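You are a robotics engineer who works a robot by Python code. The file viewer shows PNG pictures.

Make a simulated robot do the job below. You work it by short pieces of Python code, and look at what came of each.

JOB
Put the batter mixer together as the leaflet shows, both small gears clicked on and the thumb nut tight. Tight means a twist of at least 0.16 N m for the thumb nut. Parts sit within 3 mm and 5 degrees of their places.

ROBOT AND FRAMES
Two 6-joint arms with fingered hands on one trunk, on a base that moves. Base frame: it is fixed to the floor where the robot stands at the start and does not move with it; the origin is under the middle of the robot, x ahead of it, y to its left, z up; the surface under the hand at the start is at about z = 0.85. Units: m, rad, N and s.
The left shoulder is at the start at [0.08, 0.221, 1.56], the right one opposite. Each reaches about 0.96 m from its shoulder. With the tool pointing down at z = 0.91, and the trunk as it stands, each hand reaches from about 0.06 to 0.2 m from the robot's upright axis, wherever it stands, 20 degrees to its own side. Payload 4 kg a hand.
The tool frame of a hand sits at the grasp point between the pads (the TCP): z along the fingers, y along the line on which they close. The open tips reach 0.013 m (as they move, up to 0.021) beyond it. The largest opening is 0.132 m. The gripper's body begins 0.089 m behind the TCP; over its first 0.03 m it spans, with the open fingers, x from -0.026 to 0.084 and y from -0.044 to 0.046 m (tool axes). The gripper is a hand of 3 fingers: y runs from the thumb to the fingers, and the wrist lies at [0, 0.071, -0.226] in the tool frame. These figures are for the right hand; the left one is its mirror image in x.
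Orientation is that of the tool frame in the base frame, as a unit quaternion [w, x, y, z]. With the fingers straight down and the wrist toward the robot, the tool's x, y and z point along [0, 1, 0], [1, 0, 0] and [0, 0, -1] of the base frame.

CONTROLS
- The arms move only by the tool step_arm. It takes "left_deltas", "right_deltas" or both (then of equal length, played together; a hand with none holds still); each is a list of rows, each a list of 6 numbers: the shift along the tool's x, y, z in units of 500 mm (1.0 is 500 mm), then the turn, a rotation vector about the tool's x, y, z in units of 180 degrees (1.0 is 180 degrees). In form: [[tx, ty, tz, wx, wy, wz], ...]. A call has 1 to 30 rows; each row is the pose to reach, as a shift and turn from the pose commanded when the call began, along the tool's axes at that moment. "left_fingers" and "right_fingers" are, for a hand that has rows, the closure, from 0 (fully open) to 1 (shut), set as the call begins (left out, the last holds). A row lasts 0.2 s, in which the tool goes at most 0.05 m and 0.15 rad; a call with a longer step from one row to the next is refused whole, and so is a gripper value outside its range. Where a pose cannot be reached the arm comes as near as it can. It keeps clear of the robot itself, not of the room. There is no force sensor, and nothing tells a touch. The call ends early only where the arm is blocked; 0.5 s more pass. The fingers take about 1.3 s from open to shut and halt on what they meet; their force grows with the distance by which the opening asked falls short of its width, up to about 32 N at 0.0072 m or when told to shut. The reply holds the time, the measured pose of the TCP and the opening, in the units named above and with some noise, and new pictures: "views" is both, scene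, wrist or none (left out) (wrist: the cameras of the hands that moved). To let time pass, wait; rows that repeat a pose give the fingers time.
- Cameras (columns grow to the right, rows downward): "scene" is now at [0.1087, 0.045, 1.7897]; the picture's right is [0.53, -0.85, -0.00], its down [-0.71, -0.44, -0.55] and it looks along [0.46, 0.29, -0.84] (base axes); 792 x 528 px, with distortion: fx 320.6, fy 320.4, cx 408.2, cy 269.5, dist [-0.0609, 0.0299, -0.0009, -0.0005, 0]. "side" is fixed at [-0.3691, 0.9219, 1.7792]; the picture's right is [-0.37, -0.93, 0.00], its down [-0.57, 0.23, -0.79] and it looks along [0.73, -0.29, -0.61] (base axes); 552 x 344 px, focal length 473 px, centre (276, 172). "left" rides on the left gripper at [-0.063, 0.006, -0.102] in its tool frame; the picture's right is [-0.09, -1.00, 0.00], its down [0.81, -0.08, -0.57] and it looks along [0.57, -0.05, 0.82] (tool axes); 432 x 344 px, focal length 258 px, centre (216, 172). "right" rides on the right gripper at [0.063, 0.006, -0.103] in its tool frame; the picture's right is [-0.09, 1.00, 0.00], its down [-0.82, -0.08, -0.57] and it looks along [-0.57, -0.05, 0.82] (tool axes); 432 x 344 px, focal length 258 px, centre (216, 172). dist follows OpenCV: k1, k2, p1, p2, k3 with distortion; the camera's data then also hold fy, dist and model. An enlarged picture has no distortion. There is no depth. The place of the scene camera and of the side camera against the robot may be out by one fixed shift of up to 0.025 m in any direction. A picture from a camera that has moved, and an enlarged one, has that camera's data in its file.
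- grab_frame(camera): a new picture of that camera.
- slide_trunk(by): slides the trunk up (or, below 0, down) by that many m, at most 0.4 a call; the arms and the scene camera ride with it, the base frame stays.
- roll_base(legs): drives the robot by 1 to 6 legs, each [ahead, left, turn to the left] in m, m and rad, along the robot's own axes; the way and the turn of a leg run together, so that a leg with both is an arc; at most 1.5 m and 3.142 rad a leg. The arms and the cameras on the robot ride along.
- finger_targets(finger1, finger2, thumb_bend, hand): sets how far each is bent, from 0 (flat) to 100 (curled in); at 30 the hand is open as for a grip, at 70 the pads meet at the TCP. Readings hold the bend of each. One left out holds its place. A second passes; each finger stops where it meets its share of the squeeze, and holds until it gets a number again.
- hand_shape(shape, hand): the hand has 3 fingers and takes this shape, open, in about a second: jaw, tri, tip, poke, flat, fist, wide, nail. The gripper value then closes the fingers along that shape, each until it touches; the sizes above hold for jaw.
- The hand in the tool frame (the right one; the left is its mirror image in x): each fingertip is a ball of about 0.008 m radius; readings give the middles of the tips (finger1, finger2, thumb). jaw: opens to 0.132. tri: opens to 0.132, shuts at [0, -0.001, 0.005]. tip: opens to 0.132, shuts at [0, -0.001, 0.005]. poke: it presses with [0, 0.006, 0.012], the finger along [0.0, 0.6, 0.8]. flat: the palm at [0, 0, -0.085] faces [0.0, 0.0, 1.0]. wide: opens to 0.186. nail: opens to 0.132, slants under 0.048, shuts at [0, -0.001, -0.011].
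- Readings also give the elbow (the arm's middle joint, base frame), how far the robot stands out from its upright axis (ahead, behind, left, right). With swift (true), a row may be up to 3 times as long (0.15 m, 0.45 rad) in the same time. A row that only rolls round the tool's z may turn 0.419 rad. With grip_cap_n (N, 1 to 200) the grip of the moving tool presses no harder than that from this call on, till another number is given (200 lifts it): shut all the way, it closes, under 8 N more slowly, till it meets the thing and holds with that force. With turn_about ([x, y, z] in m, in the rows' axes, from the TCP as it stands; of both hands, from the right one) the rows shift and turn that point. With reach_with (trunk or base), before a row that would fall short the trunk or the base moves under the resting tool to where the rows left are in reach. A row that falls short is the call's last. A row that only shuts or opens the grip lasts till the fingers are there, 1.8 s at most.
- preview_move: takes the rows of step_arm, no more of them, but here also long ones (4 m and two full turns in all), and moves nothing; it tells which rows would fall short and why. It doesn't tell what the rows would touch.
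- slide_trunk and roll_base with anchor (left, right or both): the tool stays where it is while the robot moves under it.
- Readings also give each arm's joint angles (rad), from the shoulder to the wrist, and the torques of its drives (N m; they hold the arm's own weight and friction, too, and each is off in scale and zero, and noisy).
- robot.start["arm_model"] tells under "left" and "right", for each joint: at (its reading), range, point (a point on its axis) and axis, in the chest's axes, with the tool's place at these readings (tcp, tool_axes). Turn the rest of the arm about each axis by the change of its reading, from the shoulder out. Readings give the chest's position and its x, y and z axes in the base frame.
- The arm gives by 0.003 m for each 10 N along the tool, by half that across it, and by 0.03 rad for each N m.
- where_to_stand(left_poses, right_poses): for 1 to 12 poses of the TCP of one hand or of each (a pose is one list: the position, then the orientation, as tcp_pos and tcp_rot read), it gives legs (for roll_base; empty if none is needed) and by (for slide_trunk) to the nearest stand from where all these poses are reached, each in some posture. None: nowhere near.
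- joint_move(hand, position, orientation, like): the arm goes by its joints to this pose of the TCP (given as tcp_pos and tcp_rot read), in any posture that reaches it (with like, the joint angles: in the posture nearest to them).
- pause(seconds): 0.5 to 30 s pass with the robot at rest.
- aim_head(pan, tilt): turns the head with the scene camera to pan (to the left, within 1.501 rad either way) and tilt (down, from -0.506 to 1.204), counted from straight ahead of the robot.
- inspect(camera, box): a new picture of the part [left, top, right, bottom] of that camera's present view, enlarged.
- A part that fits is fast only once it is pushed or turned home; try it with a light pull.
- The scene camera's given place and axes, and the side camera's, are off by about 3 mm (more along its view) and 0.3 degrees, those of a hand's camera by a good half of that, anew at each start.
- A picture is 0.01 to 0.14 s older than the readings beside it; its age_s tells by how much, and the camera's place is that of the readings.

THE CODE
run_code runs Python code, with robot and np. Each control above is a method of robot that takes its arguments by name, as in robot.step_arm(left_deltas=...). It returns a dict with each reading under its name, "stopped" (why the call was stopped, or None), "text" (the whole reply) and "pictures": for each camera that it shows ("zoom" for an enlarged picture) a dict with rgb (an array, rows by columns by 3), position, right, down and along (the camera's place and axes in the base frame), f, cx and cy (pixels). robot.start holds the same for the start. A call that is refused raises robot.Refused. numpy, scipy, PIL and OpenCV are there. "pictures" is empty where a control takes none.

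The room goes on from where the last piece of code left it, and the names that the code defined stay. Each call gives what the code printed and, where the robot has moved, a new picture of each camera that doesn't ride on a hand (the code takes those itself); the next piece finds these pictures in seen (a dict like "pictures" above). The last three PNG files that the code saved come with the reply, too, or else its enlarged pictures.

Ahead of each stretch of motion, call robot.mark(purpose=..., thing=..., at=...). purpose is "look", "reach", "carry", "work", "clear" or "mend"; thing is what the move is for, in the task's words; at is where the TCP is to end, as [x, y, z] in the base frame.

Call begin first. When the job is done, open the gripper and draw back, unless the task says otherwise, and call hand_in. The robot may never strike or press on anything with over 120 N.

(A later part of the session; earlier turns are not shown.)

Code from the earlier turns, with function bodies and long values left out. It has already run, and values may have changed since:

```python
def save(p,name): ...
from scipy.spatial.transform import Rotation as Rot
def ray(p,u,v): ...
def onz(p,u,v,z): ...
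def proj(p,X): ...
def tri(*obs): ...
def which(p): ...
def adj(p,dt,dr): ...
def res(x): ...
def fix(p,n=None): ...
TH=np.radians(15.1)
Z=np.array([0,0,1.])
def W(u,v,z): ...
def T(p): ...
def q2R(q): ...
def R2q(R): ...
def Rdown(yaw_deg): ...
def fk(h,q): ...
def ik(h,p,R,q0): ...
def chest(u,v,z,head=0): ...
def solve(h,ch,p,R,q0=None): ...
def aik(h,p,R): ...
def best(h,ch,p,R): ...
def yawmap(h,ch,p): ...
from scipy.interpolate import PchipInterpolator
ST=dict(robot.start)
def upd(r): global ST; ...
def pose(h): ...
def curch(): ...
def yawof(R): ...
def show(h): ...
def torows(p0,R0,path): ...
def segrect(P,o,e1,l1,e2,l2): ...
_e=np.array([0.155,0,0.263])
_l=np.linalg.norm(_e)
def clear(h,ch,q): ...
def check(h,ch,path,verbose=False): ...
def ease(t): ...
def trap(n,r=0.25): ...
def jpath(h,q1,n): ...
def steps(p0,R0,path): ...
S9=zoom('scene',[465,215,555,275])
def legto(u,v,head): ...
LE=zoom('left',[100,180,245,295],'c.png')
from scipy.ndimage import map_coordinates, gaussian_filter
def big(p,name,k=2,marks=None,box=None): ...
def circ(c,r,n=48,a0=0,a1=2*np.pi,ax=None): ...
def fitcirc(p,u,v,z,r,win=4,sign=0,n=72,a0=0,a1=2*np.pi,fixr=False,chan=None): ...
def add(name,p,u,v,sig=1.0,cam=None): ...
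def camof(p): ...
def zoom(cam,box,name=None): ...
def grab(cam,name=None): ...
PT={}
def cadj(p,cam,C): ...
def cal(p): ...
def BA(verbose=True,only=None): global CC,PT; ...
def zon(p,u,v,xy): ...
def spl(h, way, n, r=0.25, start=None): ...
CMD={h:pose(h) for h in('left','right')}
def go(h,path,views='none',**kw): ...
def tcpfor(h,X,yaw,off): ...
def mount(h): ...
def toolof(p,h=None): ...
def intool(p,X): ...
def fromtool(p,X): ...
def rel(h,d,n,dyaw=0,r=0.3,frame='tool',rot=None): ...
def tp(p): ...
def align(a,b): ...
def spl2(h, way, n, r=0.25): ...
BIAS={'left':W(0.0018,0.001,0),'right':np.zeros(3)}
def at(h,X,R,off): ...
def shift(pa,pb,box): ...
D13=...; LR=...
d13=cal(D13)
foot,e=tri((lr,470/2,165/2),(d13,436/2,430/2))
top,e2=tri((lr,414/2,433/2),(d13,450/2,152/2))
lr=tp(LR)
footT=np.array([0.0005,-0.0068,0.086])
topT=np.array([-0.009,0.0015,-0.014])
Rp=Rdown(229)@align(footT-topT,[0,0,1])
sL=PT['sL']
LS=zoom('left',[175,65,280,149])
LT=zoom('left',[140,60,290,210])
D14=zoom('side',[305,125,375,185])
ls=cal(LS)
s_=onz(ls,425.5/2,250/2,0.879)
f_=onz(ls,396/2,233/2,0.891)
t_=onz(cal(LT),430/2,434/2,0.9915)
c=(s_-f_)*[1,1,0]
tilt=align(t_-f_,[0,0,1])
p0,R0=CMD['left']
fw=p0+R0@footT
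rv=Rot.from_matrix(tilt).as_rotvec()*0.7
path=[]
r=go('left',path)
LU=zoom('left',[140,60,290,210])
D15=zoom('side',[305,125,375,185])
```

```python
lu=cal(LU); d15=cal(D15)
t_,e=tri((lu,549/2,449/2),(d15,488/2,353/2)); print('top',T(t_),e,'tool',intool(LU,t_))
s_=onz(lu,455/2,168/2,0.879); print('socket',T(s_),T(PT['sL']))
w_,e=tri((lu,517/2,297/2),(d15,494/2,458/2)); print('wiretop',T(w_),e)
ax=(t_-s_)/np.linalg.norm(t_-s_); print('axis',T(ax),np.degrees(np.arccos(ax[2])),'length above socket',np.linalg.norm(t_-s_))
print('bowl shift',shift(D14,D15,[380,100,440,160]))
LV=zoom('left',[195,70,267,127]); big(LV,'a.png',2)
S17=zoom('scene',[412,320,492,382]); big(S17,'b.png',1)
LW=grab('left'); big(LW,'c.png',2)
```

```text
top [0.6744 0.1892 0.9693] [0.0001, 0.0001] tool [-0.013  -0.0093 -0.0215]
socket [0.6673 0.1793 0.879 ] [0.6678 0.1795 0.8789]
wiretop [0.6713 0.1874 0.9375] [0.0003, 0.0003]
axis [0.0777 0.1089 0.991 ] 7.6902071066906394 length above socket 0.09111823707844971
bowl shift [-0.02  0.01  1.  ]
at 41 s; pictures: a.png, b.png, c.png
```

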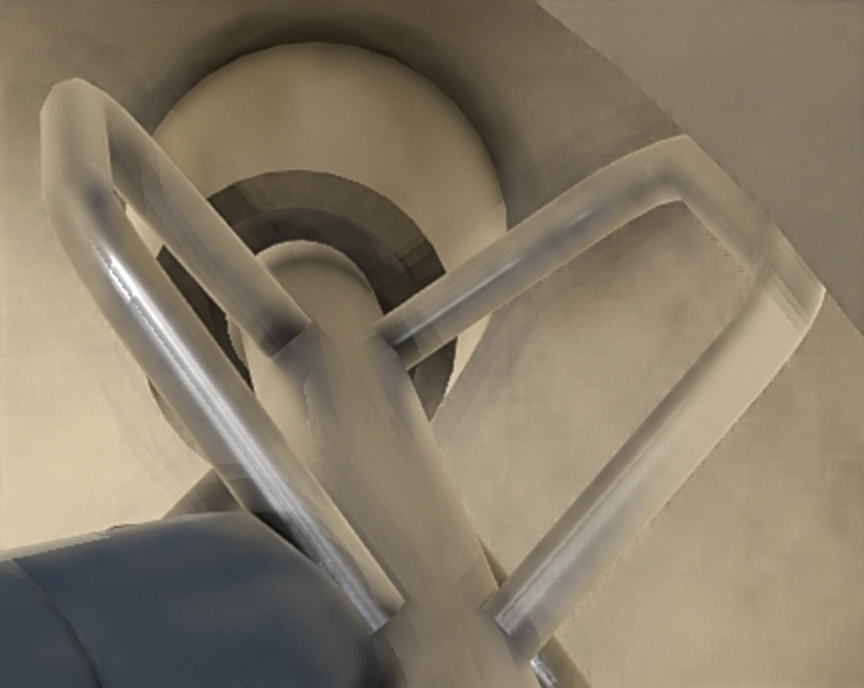

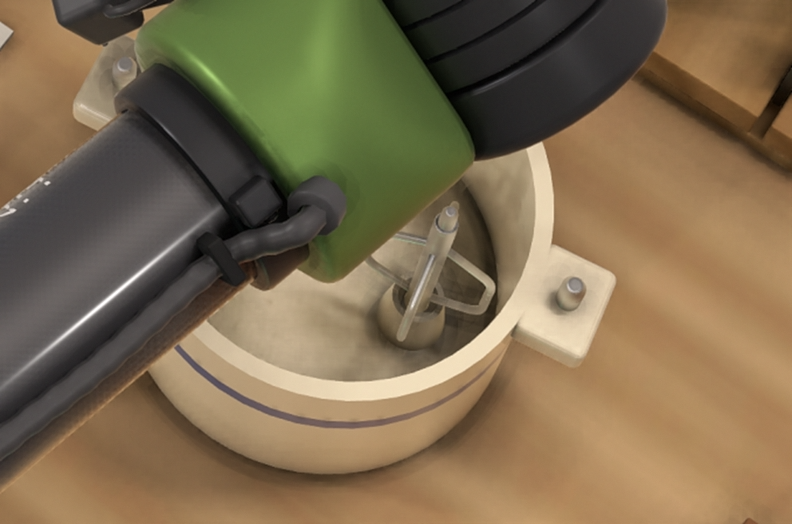

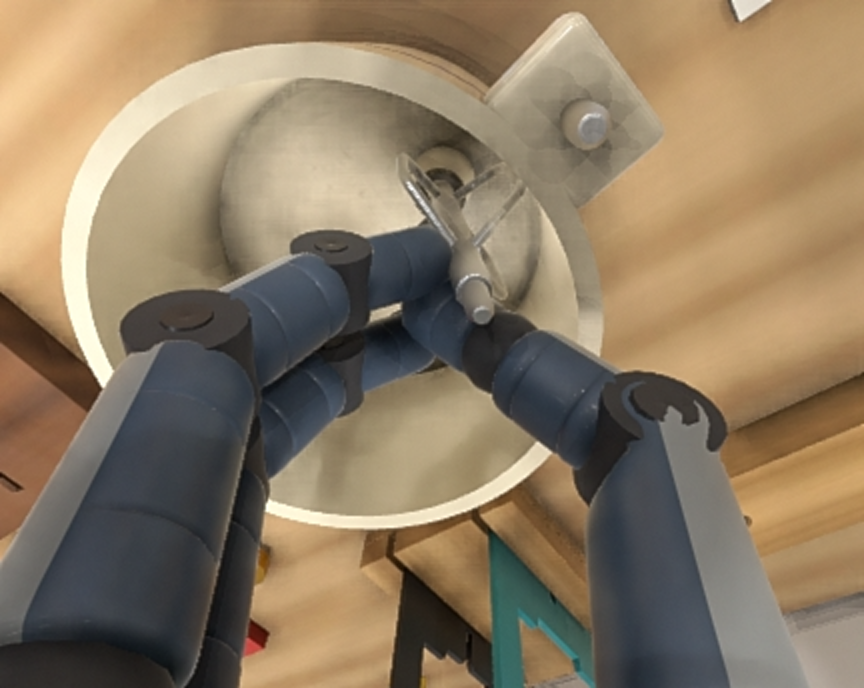

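```python
robot.mark(purpose='mend',thing='second beater',at=CMD['left'][0].tolist())
r=go('left',[CMD['left']],fingers=0.85); print(r['left_fingertips'])
LX=zoom('left',[140,60,290,210]); big(LX,'a.png',2)
D16=zoom('side',[305,125,375,185]); big(D16,'c.png',2)
```

```text
left at [0.6764 0.1745 0.9471] err mm [0.7 0.2 0.9] rot err mrad [ 0.2 -0.   1.5] gap 0.0201 t 42.3
[[-0.0118, 0.0176, 0.0051], [0.0119, 0.0182, 0.0046], [0.0001, -0.0201, 0.0039]]
at 42 s; pictures: scene, side, a.png, c.png
```

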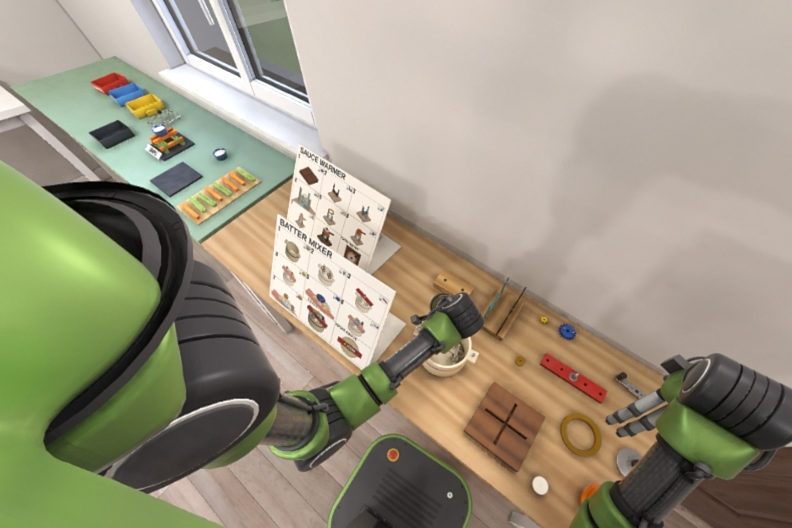

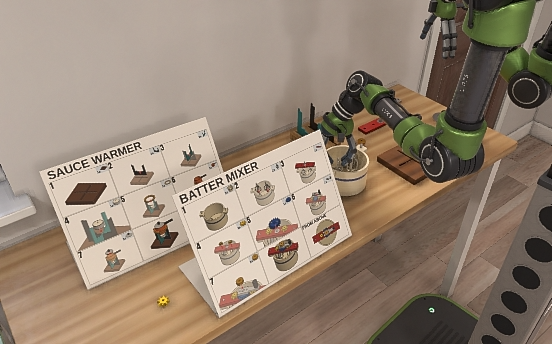

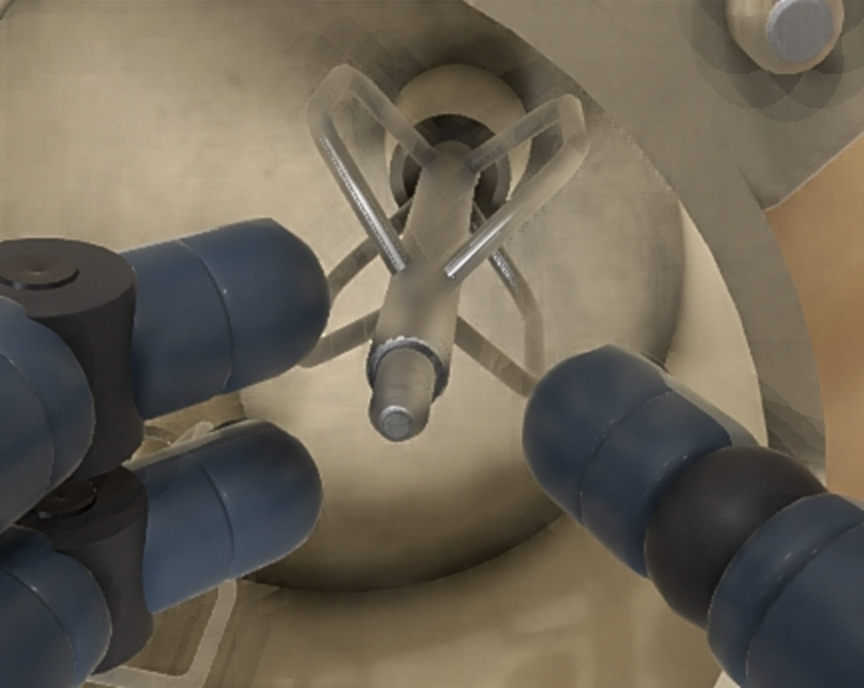

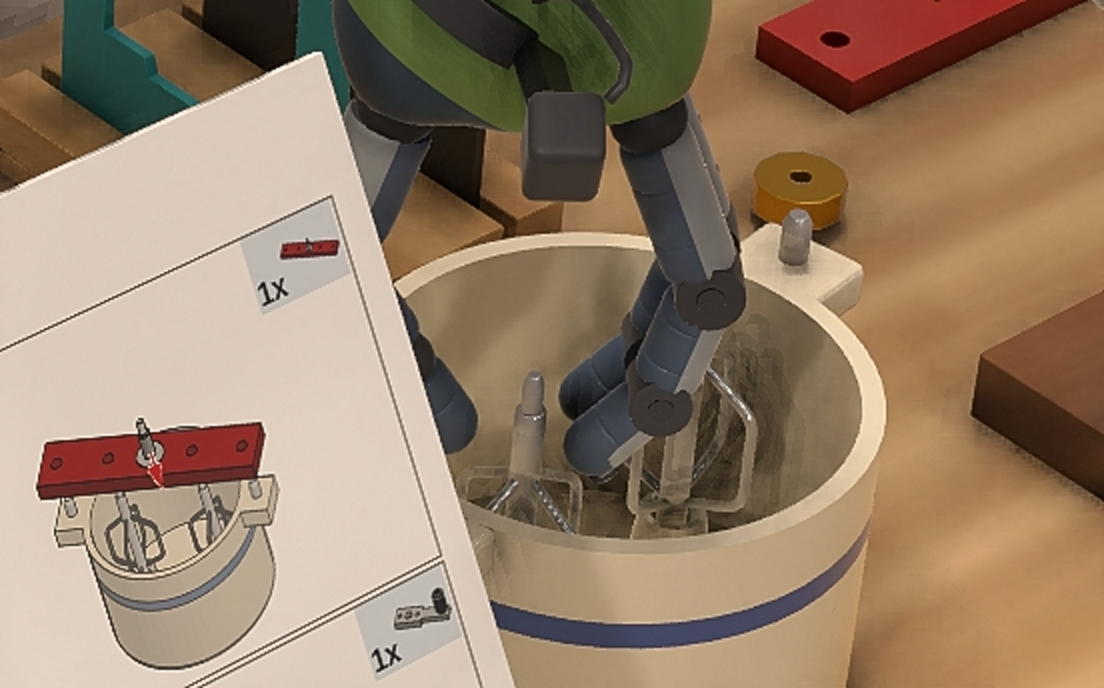

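```python
lx=cal(LX); d16=cal(D16)
t_,e=tri((lx,395/2,424/2),(d16,535/2,376/2)); s_=onz(lx,449/2,171/2,0.879); print('top',T(t_),e,'socket',T(s_),'tool',intool(LX,t_))
for u,v in[(316,112),(578,140),(537,383)]: print(T(onz(lx,u/2,v/2,t_[2]-0.044)-t_))
# gear B and the way to it
d=cal(zoom('side',[140,282,186,316])); gB=onz(d,278,183.5,0.861); print('gearB',T(gB))
c0,Rc=curch()
for zc in(1.56,1.45,1.40,1.36):
    ch=(np.array([c0[0],c0[1],zc]),Rc); print(zc,yawmap('left',ch,W(.602,.786,.862)),'|',yawmap('left',ch,W(.5,.70,1.0)),'|',yawmap('left',ch,W(.6,.17,1.0)))
```

```text
top [0.6689 0.1775 0.9602] [0.0, 0.0] socket [0.6679 0.1788 0.879 ] tool [-0.0094  0.0033 -0.0135]
[-0.0215 -0.0003 -0.044 ]
[-0.0021  0.0223 -0.044 ]
[ 0.0203  0.0022 -0.044 ]
gearB [0.5999 0.7847 0.861 ]
1.56                                      | ++...........+##########+.########## | ........+########.+########+........
1.45                   ######.+#####      | ................+#######+.+#######+. | ..........+#####+.+#####++..........
1.4                 ########.+#######    | .................+######..+######+.. | ...........++++++..+++++............
1.36                #########.+#########  | .................++#####..+#####+... | .............+.......++.............
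at 42 s; pictures: 133_zoom.png
```

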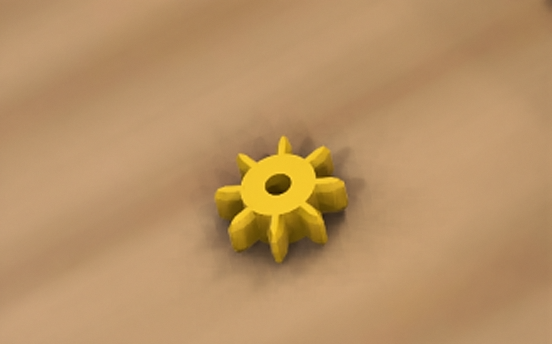

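```python
tips=[(283,139),(327,150),(346,184),(323,222),(277,240),(232,226),(216,190),(238,156)]
an=np.array([np.degrees(np.arctan2(*(T(onz(d,u,v,0.859))-T(gB))[[1,0]])) for u,v in tips]); print(an%45,[round(float(np.linalg.norm((onz(d,u,v,0.859)-gB)[:2])),4) for u,v in tips])
def Rtilt(yaw,lean_dir,deg):
    a=TH+np.radians(lean_dir); ax=np.cross(Z,[np.cos(a),np.sin(a),0]); return Rot.from_rotvec(ax*np.radians(deg)).as_matrix()@Rdown(yaw)
p0,R0=CMD['left']
way=[(p0+[0,0,0.045],R0),(W(.56,.20,1.07),Rtilt(225,200,8)),(W(.505,.42,1.085),Rtilt(215,220,10)),(W(.53,.68,1.08),Rdown(205)),(W(.59,.79,1.075),Rdown(195))]
path=spl2('left',way,26,0.15)
print(steps(p0,R0,path),check('left',curch(),path,True))
```

```text
[15.1151 13.1858 12.9404 14.924  16.4667 11.7918  8.9504 13.6992] [0.0141, 0.0141, 0.0151, 0.0148, 0.0142, 0.0135, 0.0145, 0.0145]
[0.6757 0.1743 0.9548] 229 [-0.34 -0.06  0.    1.74 -0.59 -1.45 -2.07] 0.56
[0.6757 0.1743 0.9732] 229 [-0.34 -0.06  0.    1.79 -0.59 -1.5  -2.1 ] 0.51
[0.6753 0.1744 0.9956] 229 [-0.34 -0.06  0.    1.86 -0.59 -1.54 -2.13] 0.47
[0.6597 0.1776 1.0203] 228 [-0.36 -0.13  0.    1.99 -0.61 -1.55 -2.14] 0.45
[0.6281 0.1843 1.0427] 227 [-0.39 -0.24  0.    2.15 -0.64 -1.55 -2.14] 0.42
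[0.5919 0.1923 1.0598] 226 [-0.42 -0.37  0.    2.29 -0.67 -1.52 -2.11] 0.27
[0.5621 0.1994 1.0695] 225 [-0.46 -0.49  0.    2.39 -0.71 -1.47 -2.05] 0.18
[0.543  0.2122 1.0738] 224 [-0.44 -0.57  0.    2.44 -0.71 -1.42 -2.07] 0.13
[0.5285 0.2393 1.0774] 222 [-0.31 -0.64  0.    2.48 -0.66 -1.3  -2.18] 0.09
[0.518  0.2765 1.0803] 221 [-0.06 -0.69  0.    2.51 -0.52 -1.13 -2.41] 0.06
[0.511  0.3194 1.0826] 219 [ 0.27 -0.69  0.    2.51 -0.27 -1.   -2.78] 0.06
[0.5069 0.3635 1.0842] 217 [ 0.56 -0.63  0.    2.49  0.01 -1.    3.14] -0.13
[0.5052 0.4045 1.0849] 216 [ 0.76 -0.55  0.    2.45  0.19 -1.05  2.89] 0.11
[0.505  0.4398 1.085 ] 214 [ 0.88 -0.45  0.    2.4   0.3  -1.14  2.75] 0.17
[0.5055 0.4752 1.0847] 213 [ 0.96 -0.34  0.    2.33  0.36 -1.23  2.67] 0.24
[0.5068 0.5114 1.0841] 211 [ 1.02 -0.23  0.    2.24  0.4  -1.31  2.61] 0.32
[0.509  0.5478 1.0834] 210 [ 1.06 -0.12  0.    2.15  0.43 -1.37  2.57] 0.42
[0.5124 0.5841 1.0826] 209 [ 1.09 -0.01  0.    2.04  0.45 -1.41  2.53] 0.48
[0.5173 0.6199 1.0817] 207 [ 1.11  0.1   0.    1.92  0.46 -1.43  2.49] 0.51
[0.5239 0.6547 1.0807] 206 [ 1.12  0.2   0.    1.79  0.47 -1.44  2.45] 0.55
[0.5324 0.6882 1.0798] 204 [ 1.13  0.3   0.    1.65  0.48 -1.44  2.41] 0.57
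[0.5454 0.7199 1.0786] 202 [ 1.13  0.39  0.    1.5   0.51 -1.42  2.34] 0.59
[0.5621 0.7495 1.0772] 199 [ 1.12  0.49  0.    1.34  0.53 -1.38  2.27] 0.63
[0.5761 0.7706 1.0761] 197 [ 1.12  0.57  0.    1.21  0.55 -1.35  2.22] 0.66
[0.5857 0.784  1.0753] 196 [ 1.11  0.63  0.    1.11  0.56 -1.32  2.19] 0.69
[0.59  0.79  1.075] 195 [ 1.11  0.66  0.    1.06  0.57 -1.31  2.17] 0.7
(np.float64(0.04436006031387495), 0.05900918966882166) (np.float64(-0.134), {'leaf': 0.033, 'leaf2': 0.197, 'wall': 0.265})
at 42 s; pictures: none, as the robot has not moved
```

```python
Sr=zoom('scene',[590,335,792,470]); 
pr_,Rr=pose('right')
axis=np.array([pr_+Rr@[0,0,z] for z in np.arange(0,-0.16,-0.02)])
Dl=zoom('side',[310,55,400,150]); pl_,Rl=pose('left')
mk=[proj(cal(Dl),np.array([pl_+Rl@[xx,0,z] for xx in np.arange(-0.08,0.081,0.02)])) for z in(-0.1,-0.14)]
big(Dl,'a.png',2,mk)
Dr=zoom('side',[410,0,500,70]); big(Dr,'b.png',2,[proj(cal(Dr),np.array([pr_+Rr@[0,yy,z] for yy in np.arange(-0.08,0.081,0.02)])) for z in(0,-0.05)])
# first pictures: the right hand seen from the head
st=robot.start; p0_,R0_=np.array(st['right_tcp_pos']),q2R(st['right_tcp_rot']); sc=cal(dict(robot.start['pictures']['scene'],cam='scene'))
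big(sc,'c.png',7,[proj(sc,np.array([p0_+R0_@[xx,0,z] for xx in np.arange(-0.08,0.081,0.02)])) for z in(-0.1,-0.14)],box=[545,185,675,325])
```

```text
at 42 s; pictures: a.png, b.png, c.png
```

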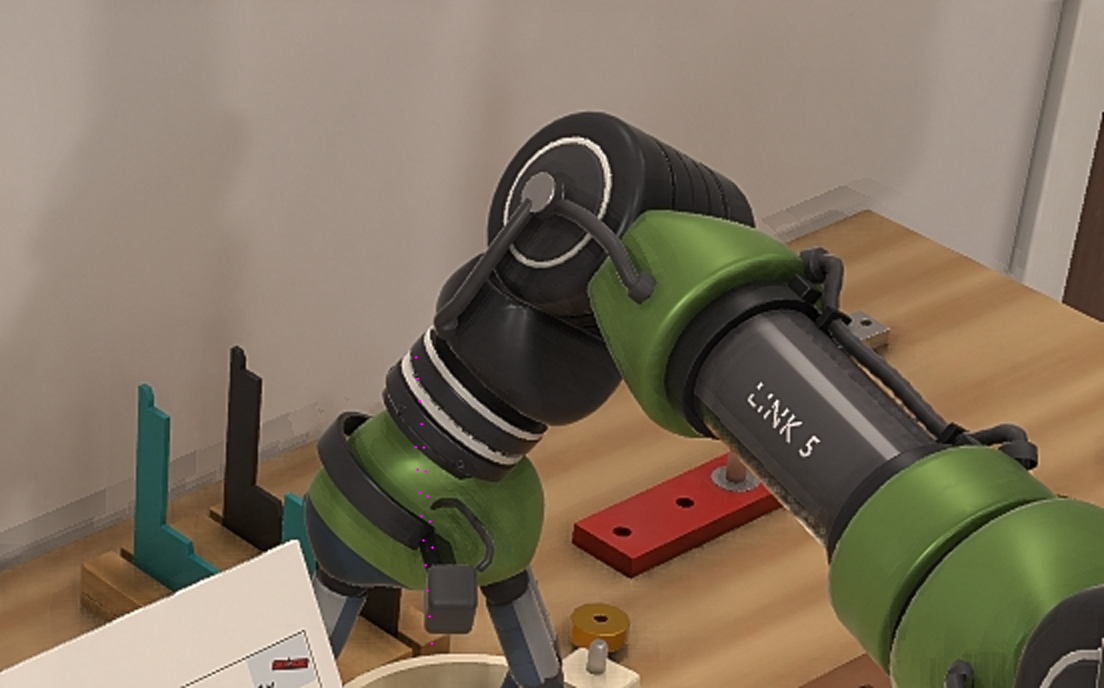

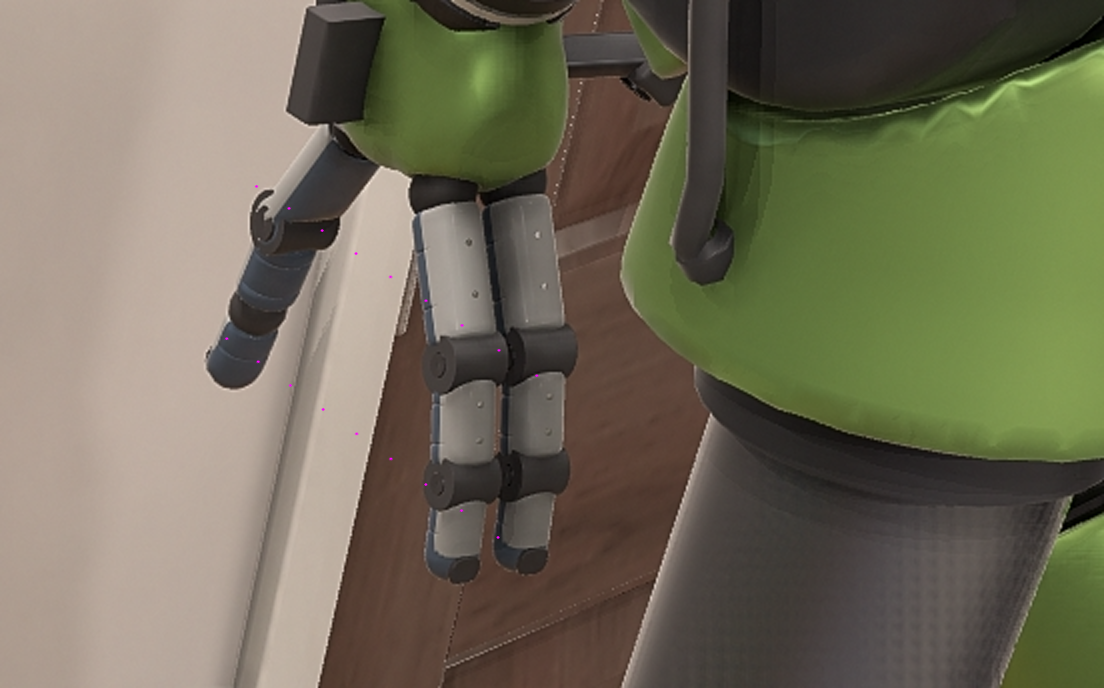

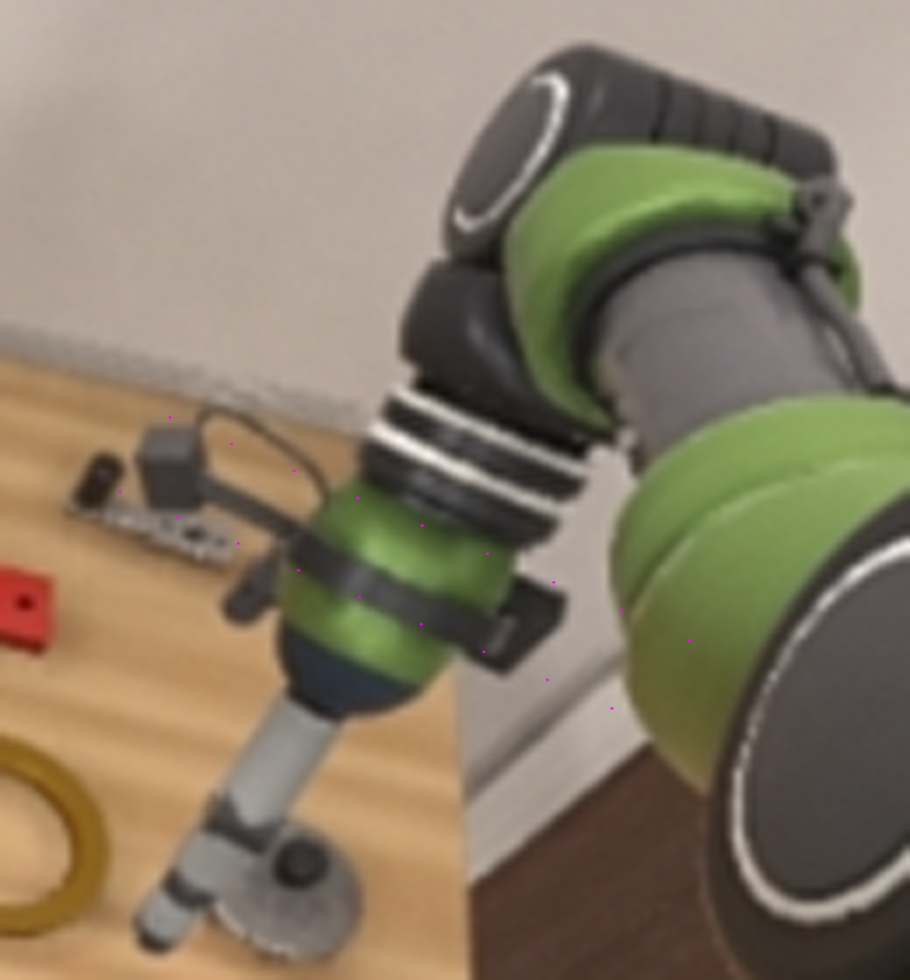

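```python
Sd=zoom('scene',[590,215,740,335]) if False else None
Sw=zoom('scene',[630,395,792,528]); 
big(dict(rgb=seen['scene']['rgb']) if 'seen' in globals() else Sw,'a.png',1)
sc=cal(dict(robot.start['pictures']['scene'],cam='scene')); big(sc,'b.png',5,box=[590,120,792,320])
dl=cal(Dl)
print(T(ray(dl,1060/2,5/2)[0]),T(ray(dl,1060/2,5/2)[1]),T(ray(dl,1011/2,268/2)[1]))
print('table corner',T(onz(dl,868/2,209/2,0.849)),'edge',T(onz(dl,0,572/2,0.849)),T(onz(dl,800/2,240/2,0.849)))
print('edge by blue',T(onz(cal(S9),400,110,0.849)),T(onz(cal(LE),200,262,0.849)))
```

```text
[-0.1033  0.9855  1.7683] [ 0.5199 -0.7594 -0.3912] [ 0.502  -0.7352 -0.4555]
table corner [ 1.0055 -0.489   0.849 ] edge [1.0073 0.1362 0.849 ] [ 1.0036 -0.4298  0.849 ]
edge by blue [ 1.0085 -0.1292  0.849 ] [ 1.0167 -0.2896  0.849 ]
at 42 s; pictures: a.png, b.png
```

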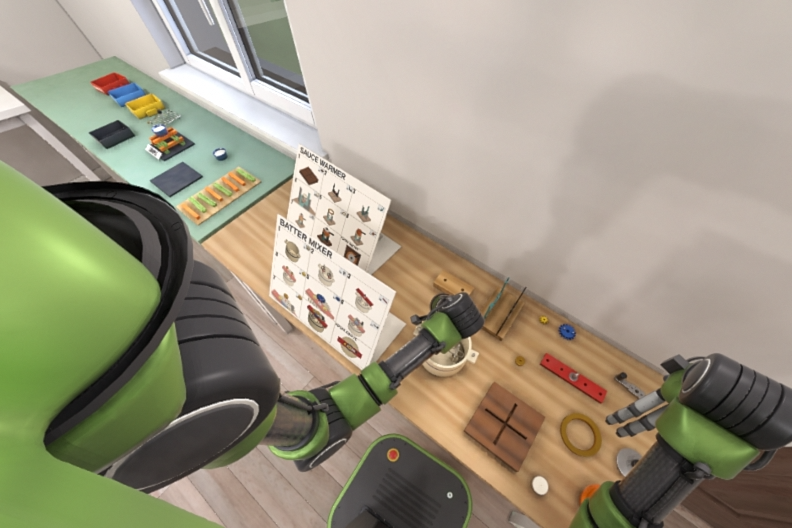

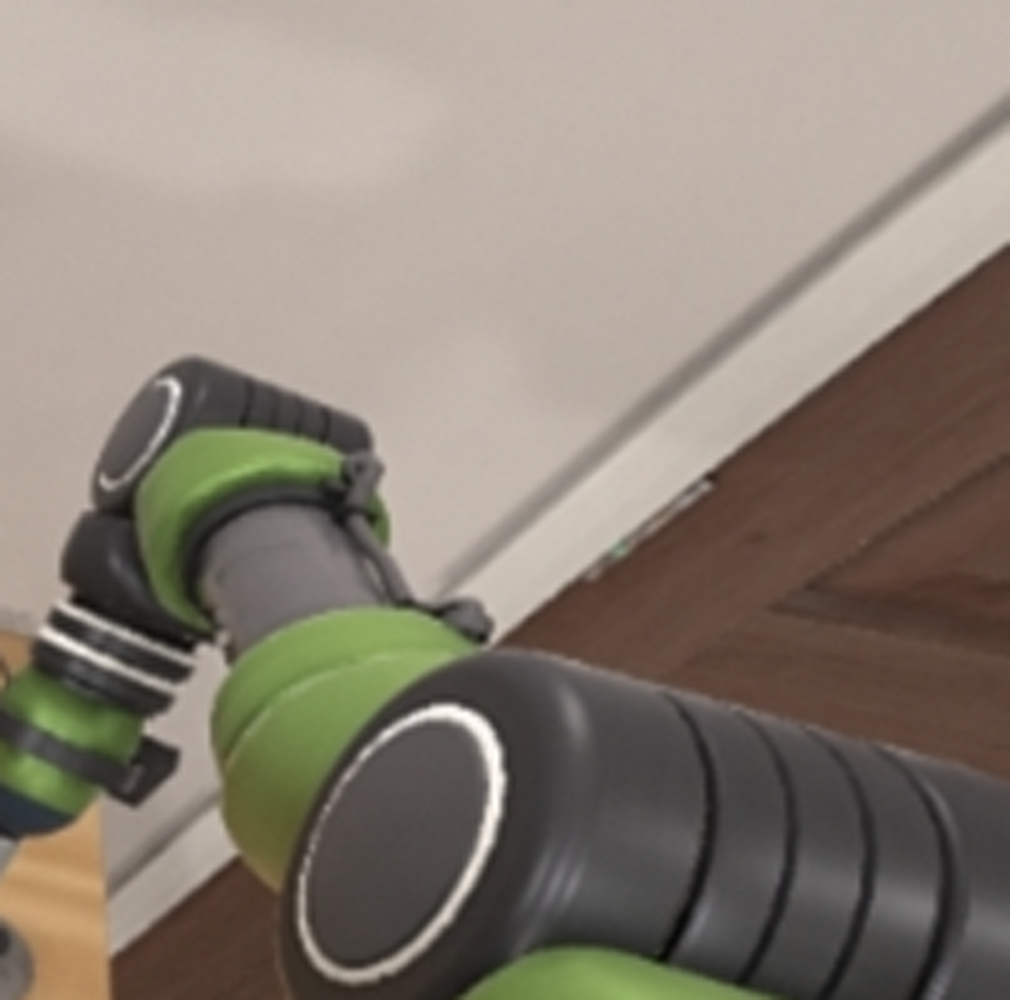

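```python
def line2(a,b):
    (o1,d1),(o2,d2)=a,b; t=np.linalg.solve(np.stack([d1[:2],-d2[:2]],1),(o2-o1)[:2]); return T(o1+d1*t[0])
print('casing back edge',line2(ray(dl,1060/2,5/2),ray(sc,590+1010/5,120+93/5)),line2(ray(dl,1011/2,268/2),ray(sc,590+600/5,120+436/5)))
print('casing/door',line2(ray(dl,1100/2,120/2),ray(sc,590+1010/5,120+240/5)))
def qm(h,ch,p,R):
    m,q=best(h,ch,p,R); return f'{m:5.2f}' if q is not None else '  -- '
for (u0,v0,hd,zc) in[(0.22,-0.19,15,1.42),(0.25,-0.19,15,1.42),(0.26,-0.18,20,1.42),(0.26,-0.18,20,1.38),(0.26,-0.18,20,1.45),(0.27,-0.17,25,1.45),(0.27,-0.17,25,1.41)]:
    B=chest(u0,v0,zc,hd); o=[]
    for nm,h,p,R in[('br','right',W(.837,-.196,.862),Rdown(180)),('brP','right',W(.674,.144,.98),Rdown(189.4)),('gA','right',W(.953,-.052,.862),Rtilt(120,180,3)),('gAP','right',W(.68,.108,.99),Rdown(144)),('blue','right',W(.96,-.128,.862),Rtilt(115,180,4)),('blueP','right',W(.674,.144,1.01),Rtilt(122,187,4)),('cr','right',W(.907,-.358,.862),Rdown(173)),('nut','right',W(.788,-.051,.862),Rdown(180)),('gBP','left',W(.668,.18,.99),Rdown(144)),('hold','left',W(.66,.22,.95),Rdown(189))]:
        o.append(nm+qm(h,B,p,R))
    print(u0,v0,hd,zc,' '.join(o),yawmap('right',B,W(.674,.144,.985)))
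    c,Rc=B; print('    base corner to leg',min(np.linalg.norm((T(c+Rc@[a,b,0])-[0.49,-0.43,0])[:2]) for a,b in[(.237,-.14),(.19,-.21),(.1,-.245),(0,-.245),(.22,-.18)]))
```

```text
casing back edge [ 1.0185 -0.6529  0.9243] [ 1.0095 -0.6445  0.7585]
casing/door [ 1.0157 -0.7136  0.8342]
0.22 -0.19 15 1.42 br 0.33 brP 0.54 gA  --  gAP 0.11 blue  --  blueP-0.06 cr 0.08 nut 0.65 gBP 0.27 hold 0.11 .....   .....+#########+.+########++
    base corner to leg 0.09211353934969363
0.25 -0.19 15 1.42 br 0.35 brP 0.50 gA  --  gAP 0.06 blue 0.54 blueP-0.11 cr 0.08 nut 0.68 gBP 0.24 hold 0.14 ..............+########+.+########++
    base corner to leg 0.08516969899791153
0.26 -0.18 20 1.42 br 0.32 brP 0.44 gA 0.53 gAP-0.01 blue 0.46 blueP-0.19 cr 0.03 nut 0.67 gBP 0.26 hold 0.11 ...............+#######+.+#######++.
    base corner to leg 0.07511411592407259
0.26 -0.18 20 1.38 br 0.29 brP 0.35 gA 0.41 gAP-0.07 blue 0.36 blueP-0.26 cr 0.02 nut 0.62 gBP 0.16 hold 0.09 ...............++######+..#######+..
    base corner to leg 0.07511411592407259
0.26 -0.18 20 1.45 br 0.35 brP 0.50 gA  --  gAP 0.05 blue 0.54 blueP-0.14 cr 0.04 nut 0.71 gBP 0.33 hold 0.13 ..............+########+.+########++
    base corner to leg 0.07511411592407259
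0.27 -0.17 25 1.45 br 0.32 brP 0.45 gA 0.51 gAP-0.01 blue 0.47 blueP-0.21 cr-0.03 nut 0.71 gBP 0.35 hold 0.10 ...............+#######+..########+.
    base corner to leg 0.08427185945965097
0.27 -0.17 25 1.41 br 0.28 brP 0.36 gA 0.41 gAP-0.08 blue 0.38 blueP-0.27 cr-0.04 nut 0.65 gBP 0.25 hold 0.08 ...............++######+..#######+..
    base corner to leg 0.08427185945965097
at 42 s; pictures: none, as the robot has not moved
```

```python
def clear2(h,ch,q):
    c=clear(h,ch,q); cc,Rc=ch; p,R,_,_=fk(h,q)
    P=np.array([T(Rc@(p+R@np.array(x))+cc) for x in([0,.03,.005],[0,-.03,.005],[0,.055,-.04],[0,-.055,-.04],[0,0,0])])
    c['tips']=float(segrect(P,np.array([.489,.287,.85]),np.array([0,1.,0]),.422,_e/_l,_l).min()-0.02); return c
def qpath(h,qs,n,r=0.15,wts=np.array([.45,.45,0,.35,.2,.25,.2])):
    c,Rc=curch(); qs=np.array(qs); d=np.linalg.norm(np.diff(qs,axis=0)*wts,axis=1); t=np.concatenate([[0],np.cumsum(d)])/d.sum(); t[-1]=1
    f=PchipInterpolator(t,qs); Q=[f(min(1,s)) for s in trap(n,r)]
    return [(Rc@fk(h,q)[0]+c,Rc@fk(h,q)[1]) for q in Q],Q
ch=curch(); p0,R0=CMD['left']
q0=best('left',ch,p0,R0)[1]; q1=best('left',ch,p0+[0,0,0.06],R0)[1]
gByaw=193.4; endp=at('left',[*gB[:2],0.915+0.12],Rdown(gByaw),[0,0,0])
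q5=best('left',ch,endp,Rdown(gByaw))[1]; q4=best('left',ch,endp+W(-.03,0.0,0.10),Rdown(gByaw-8))[1]
print(q0,q1,q4,q5)
q2=np.array([-0.2,0.0,0,2.3,-0.35,-1.75,-1.5]); q3=np.array([0.5,0.22,0,2.2,0.1,-1.7,0.6])
path,Q=qpath('left',[q0,q1,q2,q3,q4,q5],30,0.12)
print(steps(p0,R0,path))
for (p,R),q in zip(path,Q): print(T(p),round(yawof(R)),np.round(T(R[:,2]),2),{k:round(v,3) for k,v in clear2('left',ch,q).items()})
```

```text
[-0.3394 -0.0613  0.      1.7177 -0.5902 -1.4302 -2.0531] [-0.3395 -0.051   0.      1.8818 -0.5836 -1.5755 -2.1498] [ 1.1471  0.6738  0.      1.2059  0.6243 -1.5534  2.0894] [ 1.0921  0.659   0.      0.94    0.5914 -1.2136  2.0876]
(np.float64(0.06198578373379919), 0.31118476942695433)
[0.675  0.1759 0.9573] 229 [-0.11  0.01 -0.99] {'leaf': 0.049, 'leaf2': 0.267, 'wall': 0.264, 'tips': 0.121}
[0.6737 0.1767 0.9819] 229 [-0.12  0.01 -0.99] {'leaf': 0.048, 'leaf2': 0.272, 'wall': 0.264, 'tips': 0.11}
[0.6788 0.1727 1.0181] 230 [-0.08 -0.02 -1.  ] {'leaf': 0.053, 'leaf2': 0.28, 'wall': 0.264, 'tips': 0.098}
[0.6968 0.1602 1.0706] 236 [ 0.06 -0.14 -0.99] {'leaf': 0.076, 'leaf2': 0.292, 'wall': 0.261, 'tips': 0.091}
[0.7187 0.1493 1.1275] 246 [ 0.26 -0.28 -0.92] {'leaf': 0.102, 'leaf2': 0.302, 'wall': 0.256, 'tips': 0.104}
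[0.7402 0.1473 1.1752] 254 [ 0.45 -0.38 -0.81] {'leaf': 0.122, 'leaf2': 0.306, 'wall': 0.239, 'tips': 0.122}
[0.7618 0.1558 1.198 ] 262 [ 0.58 -0.4  -0.71] {'leaf': 0.131, 'leaf2': 0.298, 'wall': 0.221, 'tips': 0.131}
[0.7844 0.1757 1.2174] 271 [ 0.7  -0.38 -0.61] {'leaf': 0.137, 'leaf2': 0.283, 'wall': 0.202, 'tips': 0.138}
[0.8052 0.2077 1.2377] 281 [ 0.81 -0.3  -0.5 ] {'leaf': 0.144, 'leaf2': 0.264, 'wall': 0.18, 'tips': 0.145}
[0.8214 0.2505 1.2575] 292 [ 0.9  -0.17 -0.4 ] {'leaf': 0.152, 'leaf2': 0.242, 'wall': 0.163, 'tips': 0.154}
[0.8304 0.3018 1.2756] 307 [ 0.95 -0.   -0.31] {'leaf': 0.162, 'leaf2': 0.216, 'wall': 0.153, 'tips': 0.163}
[0.8305 0.358  1.2906] 329 [ 0.95  0.19 -0.24] {'leaf': 0.168, 'leaf2': 0.191, 'wall': 0.154, 'tips': 0.17}
[0.822  0.4148 1.3021] 12 [ 0.91  0.37 -0.2 ] {'leaf': 0.173, 'leaf2': 0.177, 'wall': 0.163, 'tips': 0.174}
[0.8064 0.4685 1.31  ] 69 [ 0.82  0.54 -0.2 ] {'leaf': 0.176, 'leaf2': 0.177, 'wall': 0.18, 'tips': 0.176}
[0.7865 0.5162 1.3149] 99 [ 0.72  0.66 -0.21] {'leaf': 0.178, 'leaf2': 0.188, 'wall': 0.199, 'tips': 0.178}
[0.7659 0.5563 1.318 ] 115 [ 0.61  0.75 -0.25] {'leaf': 0.18, 'leaf2': 0.2, 'wall': 0.216, 'tips': 0.18}
[0.7454 0.5942 1.3168] 125 [ 0.5   0.81 -0.31] {'leaf': 0.181, 'leaf2': 0.211, 'wall': 0.232, 'tips': 0.181}
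[0.7237 0.6335 1.3091] 133 [ 0.39  0.83 -0.4 ] {'leaf': 0.179, 'leaf2': 0.218, 'wall': 0.25, 'tips': 0.178}
[0.7006 0.6715 1.2964] 140 [ 0.27  0.82 -0.51] {'leaf': 0.165, 'leaf2': 0.224, 'wall': 0.264, 'tips': 0.162}
[0.6764 0.7062 1.2803] 148 [ 0.17  0.76 -0.63] {'leaf': 0.147, 'leaf2': 0.231, 'wall': 0.277, 'tips': 0.143}
[0.6519 0.7357 1.2624] 155 [ 0.1   0.66 -0.75] {'leaf': 0.129, 'leaf2': 0.24, 'wall': 0.294, 'tips': 0.124}
[0.6283 0.759  1.2435] 163 [ 0.05  0.53 -0.84] {'leaf': 0.117, 'leaf2': 0.248, 'wall': 0.312, 'tips': 0.111}
[0.6072 0.7759 1.2236] 170 [ 0.02  0.39 -0.92] {'leaf': 0.109, 'leaf2': 0.256, 'wall': 0.33, 'tips': 0.103}
[0.5897 0.7863 1.2015] 177 [ 0.01  0.25 -0.97] {'leaf': 0.103, 'leaf2': 0.261, 'wall': 0.346, 'tips': 0.096}
[0.5771 0.79   1.1754] 182 [ 0.01  0.12 -0.99] {'leaf': 0.093, 'leaf2': 0.259, 'wall': 0.359, 'tips': 0.087}
[0.5702 0.7863 1.1429] 185 [ 0.    0.02 -1.  ] {'leaf': 0.079, 'leaf2': 0.248, 'wall': 0.365, 'tips': 0.075}
[0.5743 0.7821 1.1034] 187 [-0.   -0.03 -1.  ] {'leaf': 0.062, 'leaf2': 0.224, 'wall': 0.361, 'tips': 0.061}
[0.5875 0.7851 1.0691] 191 [ 0.   -0.02 -1.  ] {'leaf': 0.056, 'leaf2': 0.197, 'wall': 0.348, 'tips': 0.061}
[0.5962 0.7852 1.0449] 193 [ 0. -0. -1.] {'leaf': 0.052, 'leaf2': 0.177, 'wall': 0.34, 'tips': 0.055}
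[0.5996 0.7838 1.0336] 193 [ 0. -0. -1.] {'leaf': 0.047, 'leaf2': 0.168, 'wall': 0.337, 'tips': 0.051}
at 42 s; pictures: none, as the robot has not moved
```

```python
robot.mark(purpose='clear',thing='second beater',at=(p0+[0,0,.05]).tolist())
up=[(p0+[0,0,z],R0) for z in (0.005,0.018,0.036,0.05)]
q1=best('left',ch,*up[-1])[1]
q2=np.array([-0.2,-0.1,0,2.3,-0.35,-1.8,-1.5]); q3=np.array([0.5,0.12,0,2.2,0.1,-1.8,0.6])
path,Q=qpath('left',[q1,q2,q3,q4,q5],30,0.12); path[-1]=(endp,Rdown(gByaw))
cl=[clear2('left',ch,q) for q in Q]; print(steps(*up[-1],path),{k:round(min(c[k] for c in cl),3) for k in cl[0]})
assert min(min(c.values()) for c in cl)>0.04
r=go('left',up)
pv=robot.preview_move(left_deltas=torows(*CMD['left'],path))['text']; print(pv)
if 'every row is in reach' in pv:
    robot.mark(purpose='reach',thing='far small gear',at=[*gB[:2].tolist(),0.863])
    r=go('left',path,fingers=0.68,swift=True); show('left')
    LY=grab('left'); big(LY,'a.png',2,[proj(cal(LY),gB)])
```

```text
(np.float64(0.05426219741424092), 0.3011991242580322) {'leaf': 0.047, 'leaf2': 0.149, 'wall': 0.194, 'tips': 0.051}
left at [0.6777 0.172  0.9983] err mm [ 2.  -2.3  2.1] rot err mrad [-2.6 -0.9 -0.3] gap 0.0202 t 43.6
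left hand would fall short: row 14, 15, 16, 17, 18, 19, 20, 21, 22, 23, 24, 25, 26, 27, 28, 29, 30 (row 14: joint 6 at its end (1 is at the shoulder); short by 0.024 m and 2.915 rad; another posture of the arm reaches the last pose; with reach_with the robot looks for a place from which the rows are in reach)
left fingertips at the last pose, as now bent (base frame): [[0.352, 0.916, 1.029], [0.364, 0.895, 1.029], [0.391, 0.923, 1.03]]
at 44 s; pictures: scene, side
```

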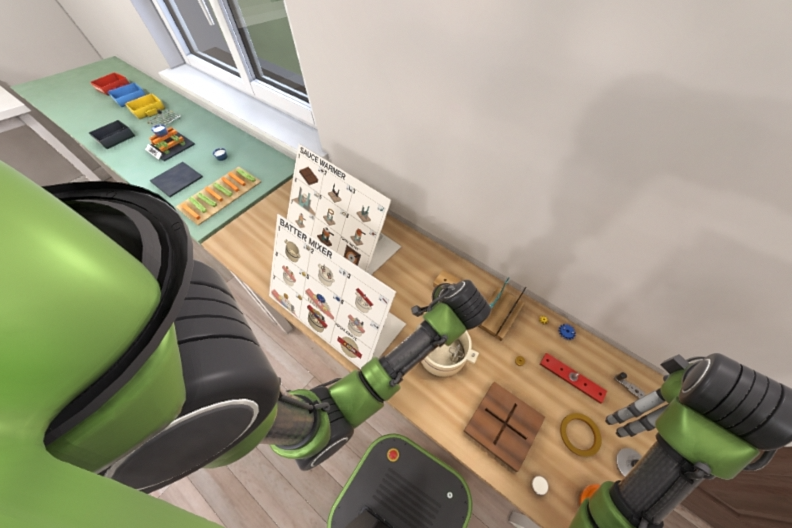

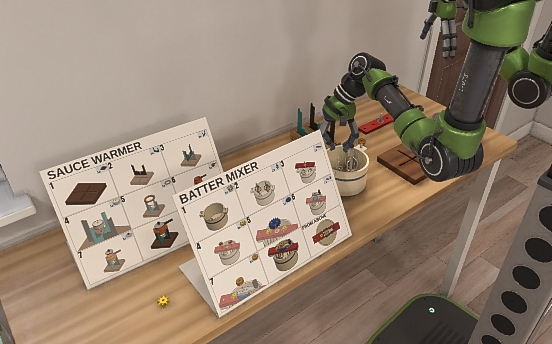

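```python
def torows(p0,R0,path):
    out=[]; prev=np.zeros(3)
    for p,R in path:
        rv=Rot.from_matrix(R0.T@R).as_rotvec(); n=np.linalg.norm(rv)
        if n>1e-6:
            alt=rv*(1-2*np.pi/n)
            if np.linalg.norm(alt-prev)<np.linalg.norm(rv-prev): rv=alt
        prev=rv; out.append([float(a) for a in np.concatenate([R0.T@(p-p0)/0.5,rv/np.pi])])
    return out
rows=torows(*CMD['left'],path); print(np.round(np.array(rows)[::3],2))
try: print(robot.preview_move(left_deltas=rows)['text'])
except Exception as e: print(e)
```

```text
[[ 0.    0.   -0.02 -0.    0.01 -0.01]
 [ 0.03  0.03 -0.22 -0.04  0.14 -0.12]
 [ 0.05 -0.05 -0.33 -0.08  0.27 -0.29]
 [-0.02 -0.28 -0.43 -0.11  0.41 -0.52]
 [-0.24 -0.49 -0.49 -0.13  0.55 -0.76]
 [-0.47 -0.6  -0.5  -0.16  0.65 -0.97]
 [-0.69 -0.69 -0.47 -0.22  0.69 -1.2 ]
 [-0.88 -0.75 -0.42 -0.29  0.55 -1.48]
 [-0.98 -0.76 -0.32 -0.3   0.08 -1.71]
 [-0.95 -0.8  -0.13 -0.24 -0.18 -1.76]]
every row is in reach
left fingertips at the last pose, as now bent (base frame): [[0.352, 0.916, 1.029], [0.364, 0.895, 1.029], [0.391, 0.923, 1.03]]
at 44 s; pictures: scene, side
```

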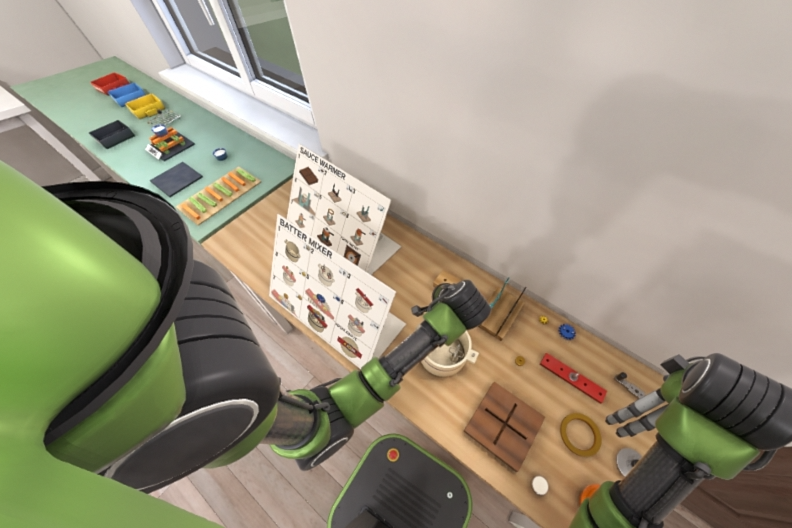

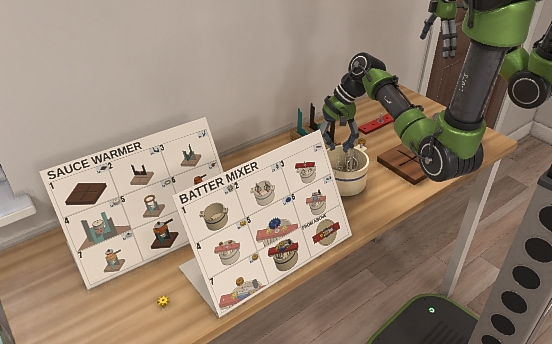

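```python
robot.mark(purpose='reach',thing='far small gear',at=[*gB[:2].tolist(),0.863])
try:
    r=go('left',path,fingers=0.68,swift=True)
except robot.Refused as e:
    print('refused',e)
    r=go('left',path[:18],fingers=0.68,swift=True); r=go('left',path[18:],swift=True)
show('left'); print(r['left_fingertips'])
LY=grab('left'); big(LY,'a.png',2,[proj(cal(LY),gB)])
```

```text
left at [0.6001 0.7852 1.0338] err mm [ 1.2  0.5 -0.9] rot err mrad [-1.4 -1.4  5.6] gap 0.0422 t 50.9
left T [0.6001 0.7852 1.0338] yaw 193.72 z-axis [ 0.0014 -0.0014 -1.    ] gap 0.0422 q [ 1.1   0.65  0.    0.97  0.6  -1.22  2.09]
[[-0.0116, 0.0284, 0.0053], [0.0118, 0.0293, 0.0046], [-0.0003, -0.03, 0.0037]]
at 51 s; pictures: scene, side, a.png
```

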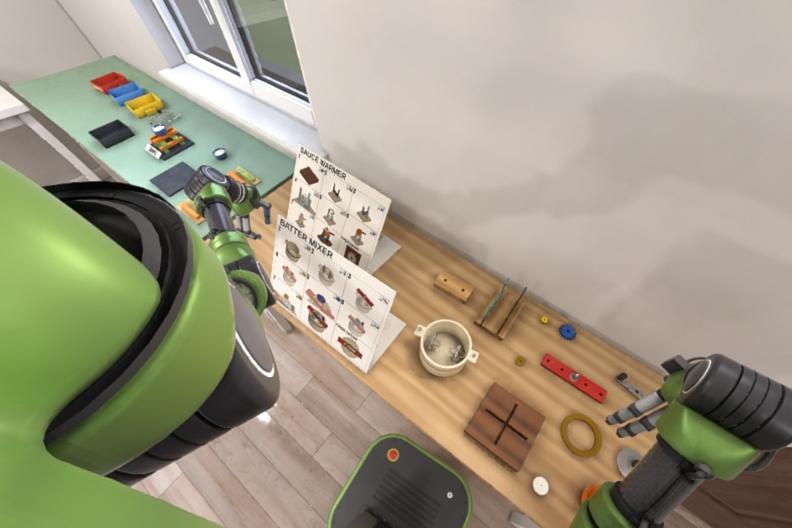

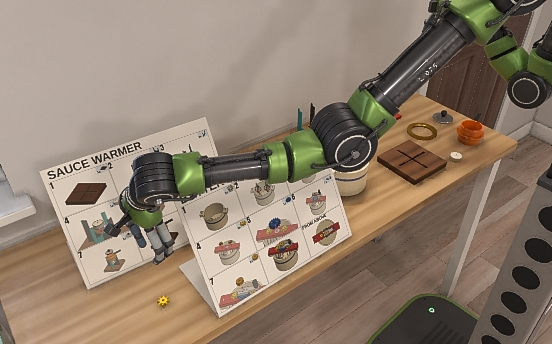

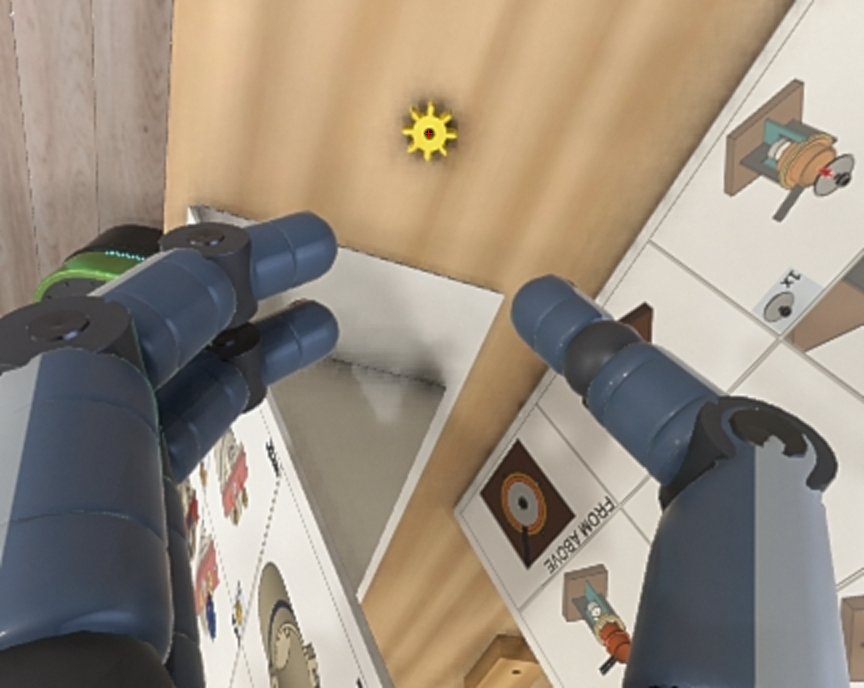

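```python
LZ=zoom('left',[179,38,251,95]); big(LZ,'a.png',2)
S18=zoom('scene',[402,312,492,382]); big(S18,'b.png',1)
def gearphase(p,c,z,N,r0,r1,mask):
    im=np.asarray(p['rgb']).astype(float); m=mask(im).astype(float); a=np.linspace(0,2*np.pi,720,endpoint=False); acc=0
    for rr in np.linspace(r0,r1,5):
        P=proj(p,np.array([c[0],c[1],z])+rr*np.stack([np.cos(a),np.sin(a),0*a],1)); acc=acc+map_coordinates(m,[P[:,1]-.5,P[:,0]-.5],order=1)
    zc=(acc*np.exp(1j*N*a)).sum(); return np.angle(zc)/N,abs(zc)/max(1e-9,acc.sum())
yel=lambda im:(im[...,2]<0.55*im[...,1])&(im[...,1]>0.75*im[...,0])&(im[...,0]>150)
def blob(p,u,v,rad,dark=True):
    g=np.asarray(p['rgb']).astype(float)[...,:2].mean(2); Y,X=np.mgrid[:g.shape[0],:g.shape[1]]; X=X+.5;Y=Y+.5
    for it in range(3):
        m=np.hypot(X-u,Y-v)<rad; lo,hi=np.percentile(g[m],[10,90]); w=(m&(g<(lo+hi)/2+0.15*(hi-lo))).astype(float); u,v=(w*X).sum()/w.sum(),(w*Y).sum()/w.sum()
    return u,v,np.sqrt(w.sum()/np.pi)
lz=cal(LZ); u,v,rr=blob(LZ,*proj(lz,gB),25); print(u,v,rr)
gB2,e=tri((lz,u,v),(d,278,183.5)); print(T(gB2),e,'hole dia',2*rr/LZ['f']*np.linalg.norm(gB2-LZ['position']))
ph,q_=gearphase(lz,gB2,gB2[2]-0.002,8,0.0115,0.0135,yel); print('tooth dir',(np.degrees(ph-TH))%45,q_)
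c0,Rc=curch()
for zc in(1.44,1.40):
  for y in(171,216):
    ch_=(np.array([c0[0],c0[1],zc]),Rc); print(zc,y,check('left',ch_,[(np.array([*gB[:2],z]),Rdown(y)) for z in(0.862,0.92)]))
```

```text
214.60646766169154 174.65820895522387 17.88578864950354
[0.6003 0.7846 0.8604] [0.0, 0.0] hole dia 0.006514050002959902
tooth dir 13.836512078389138 0.8282315630517333
1.44 171 (np.float64(0.259), {'leaf': 0.025, 'leaf2': 0.079, 'wall': 0.335})
1.44 216 (np.float64(0.461), {'leaf': 0.01, 'leaf2': 0.086, 'wall': 0.343})
1.4 171 (np.float64(0.503), {'leaf': 0.026, 'leaf2': 0.079, 'wall': 0.335})
1.4 216 (np.float64(0.417), {'leaf': 0.01, 'leaf2': 0.086, 'wall': 0.343})
at 51 s; pictures: a.png, b.png
```

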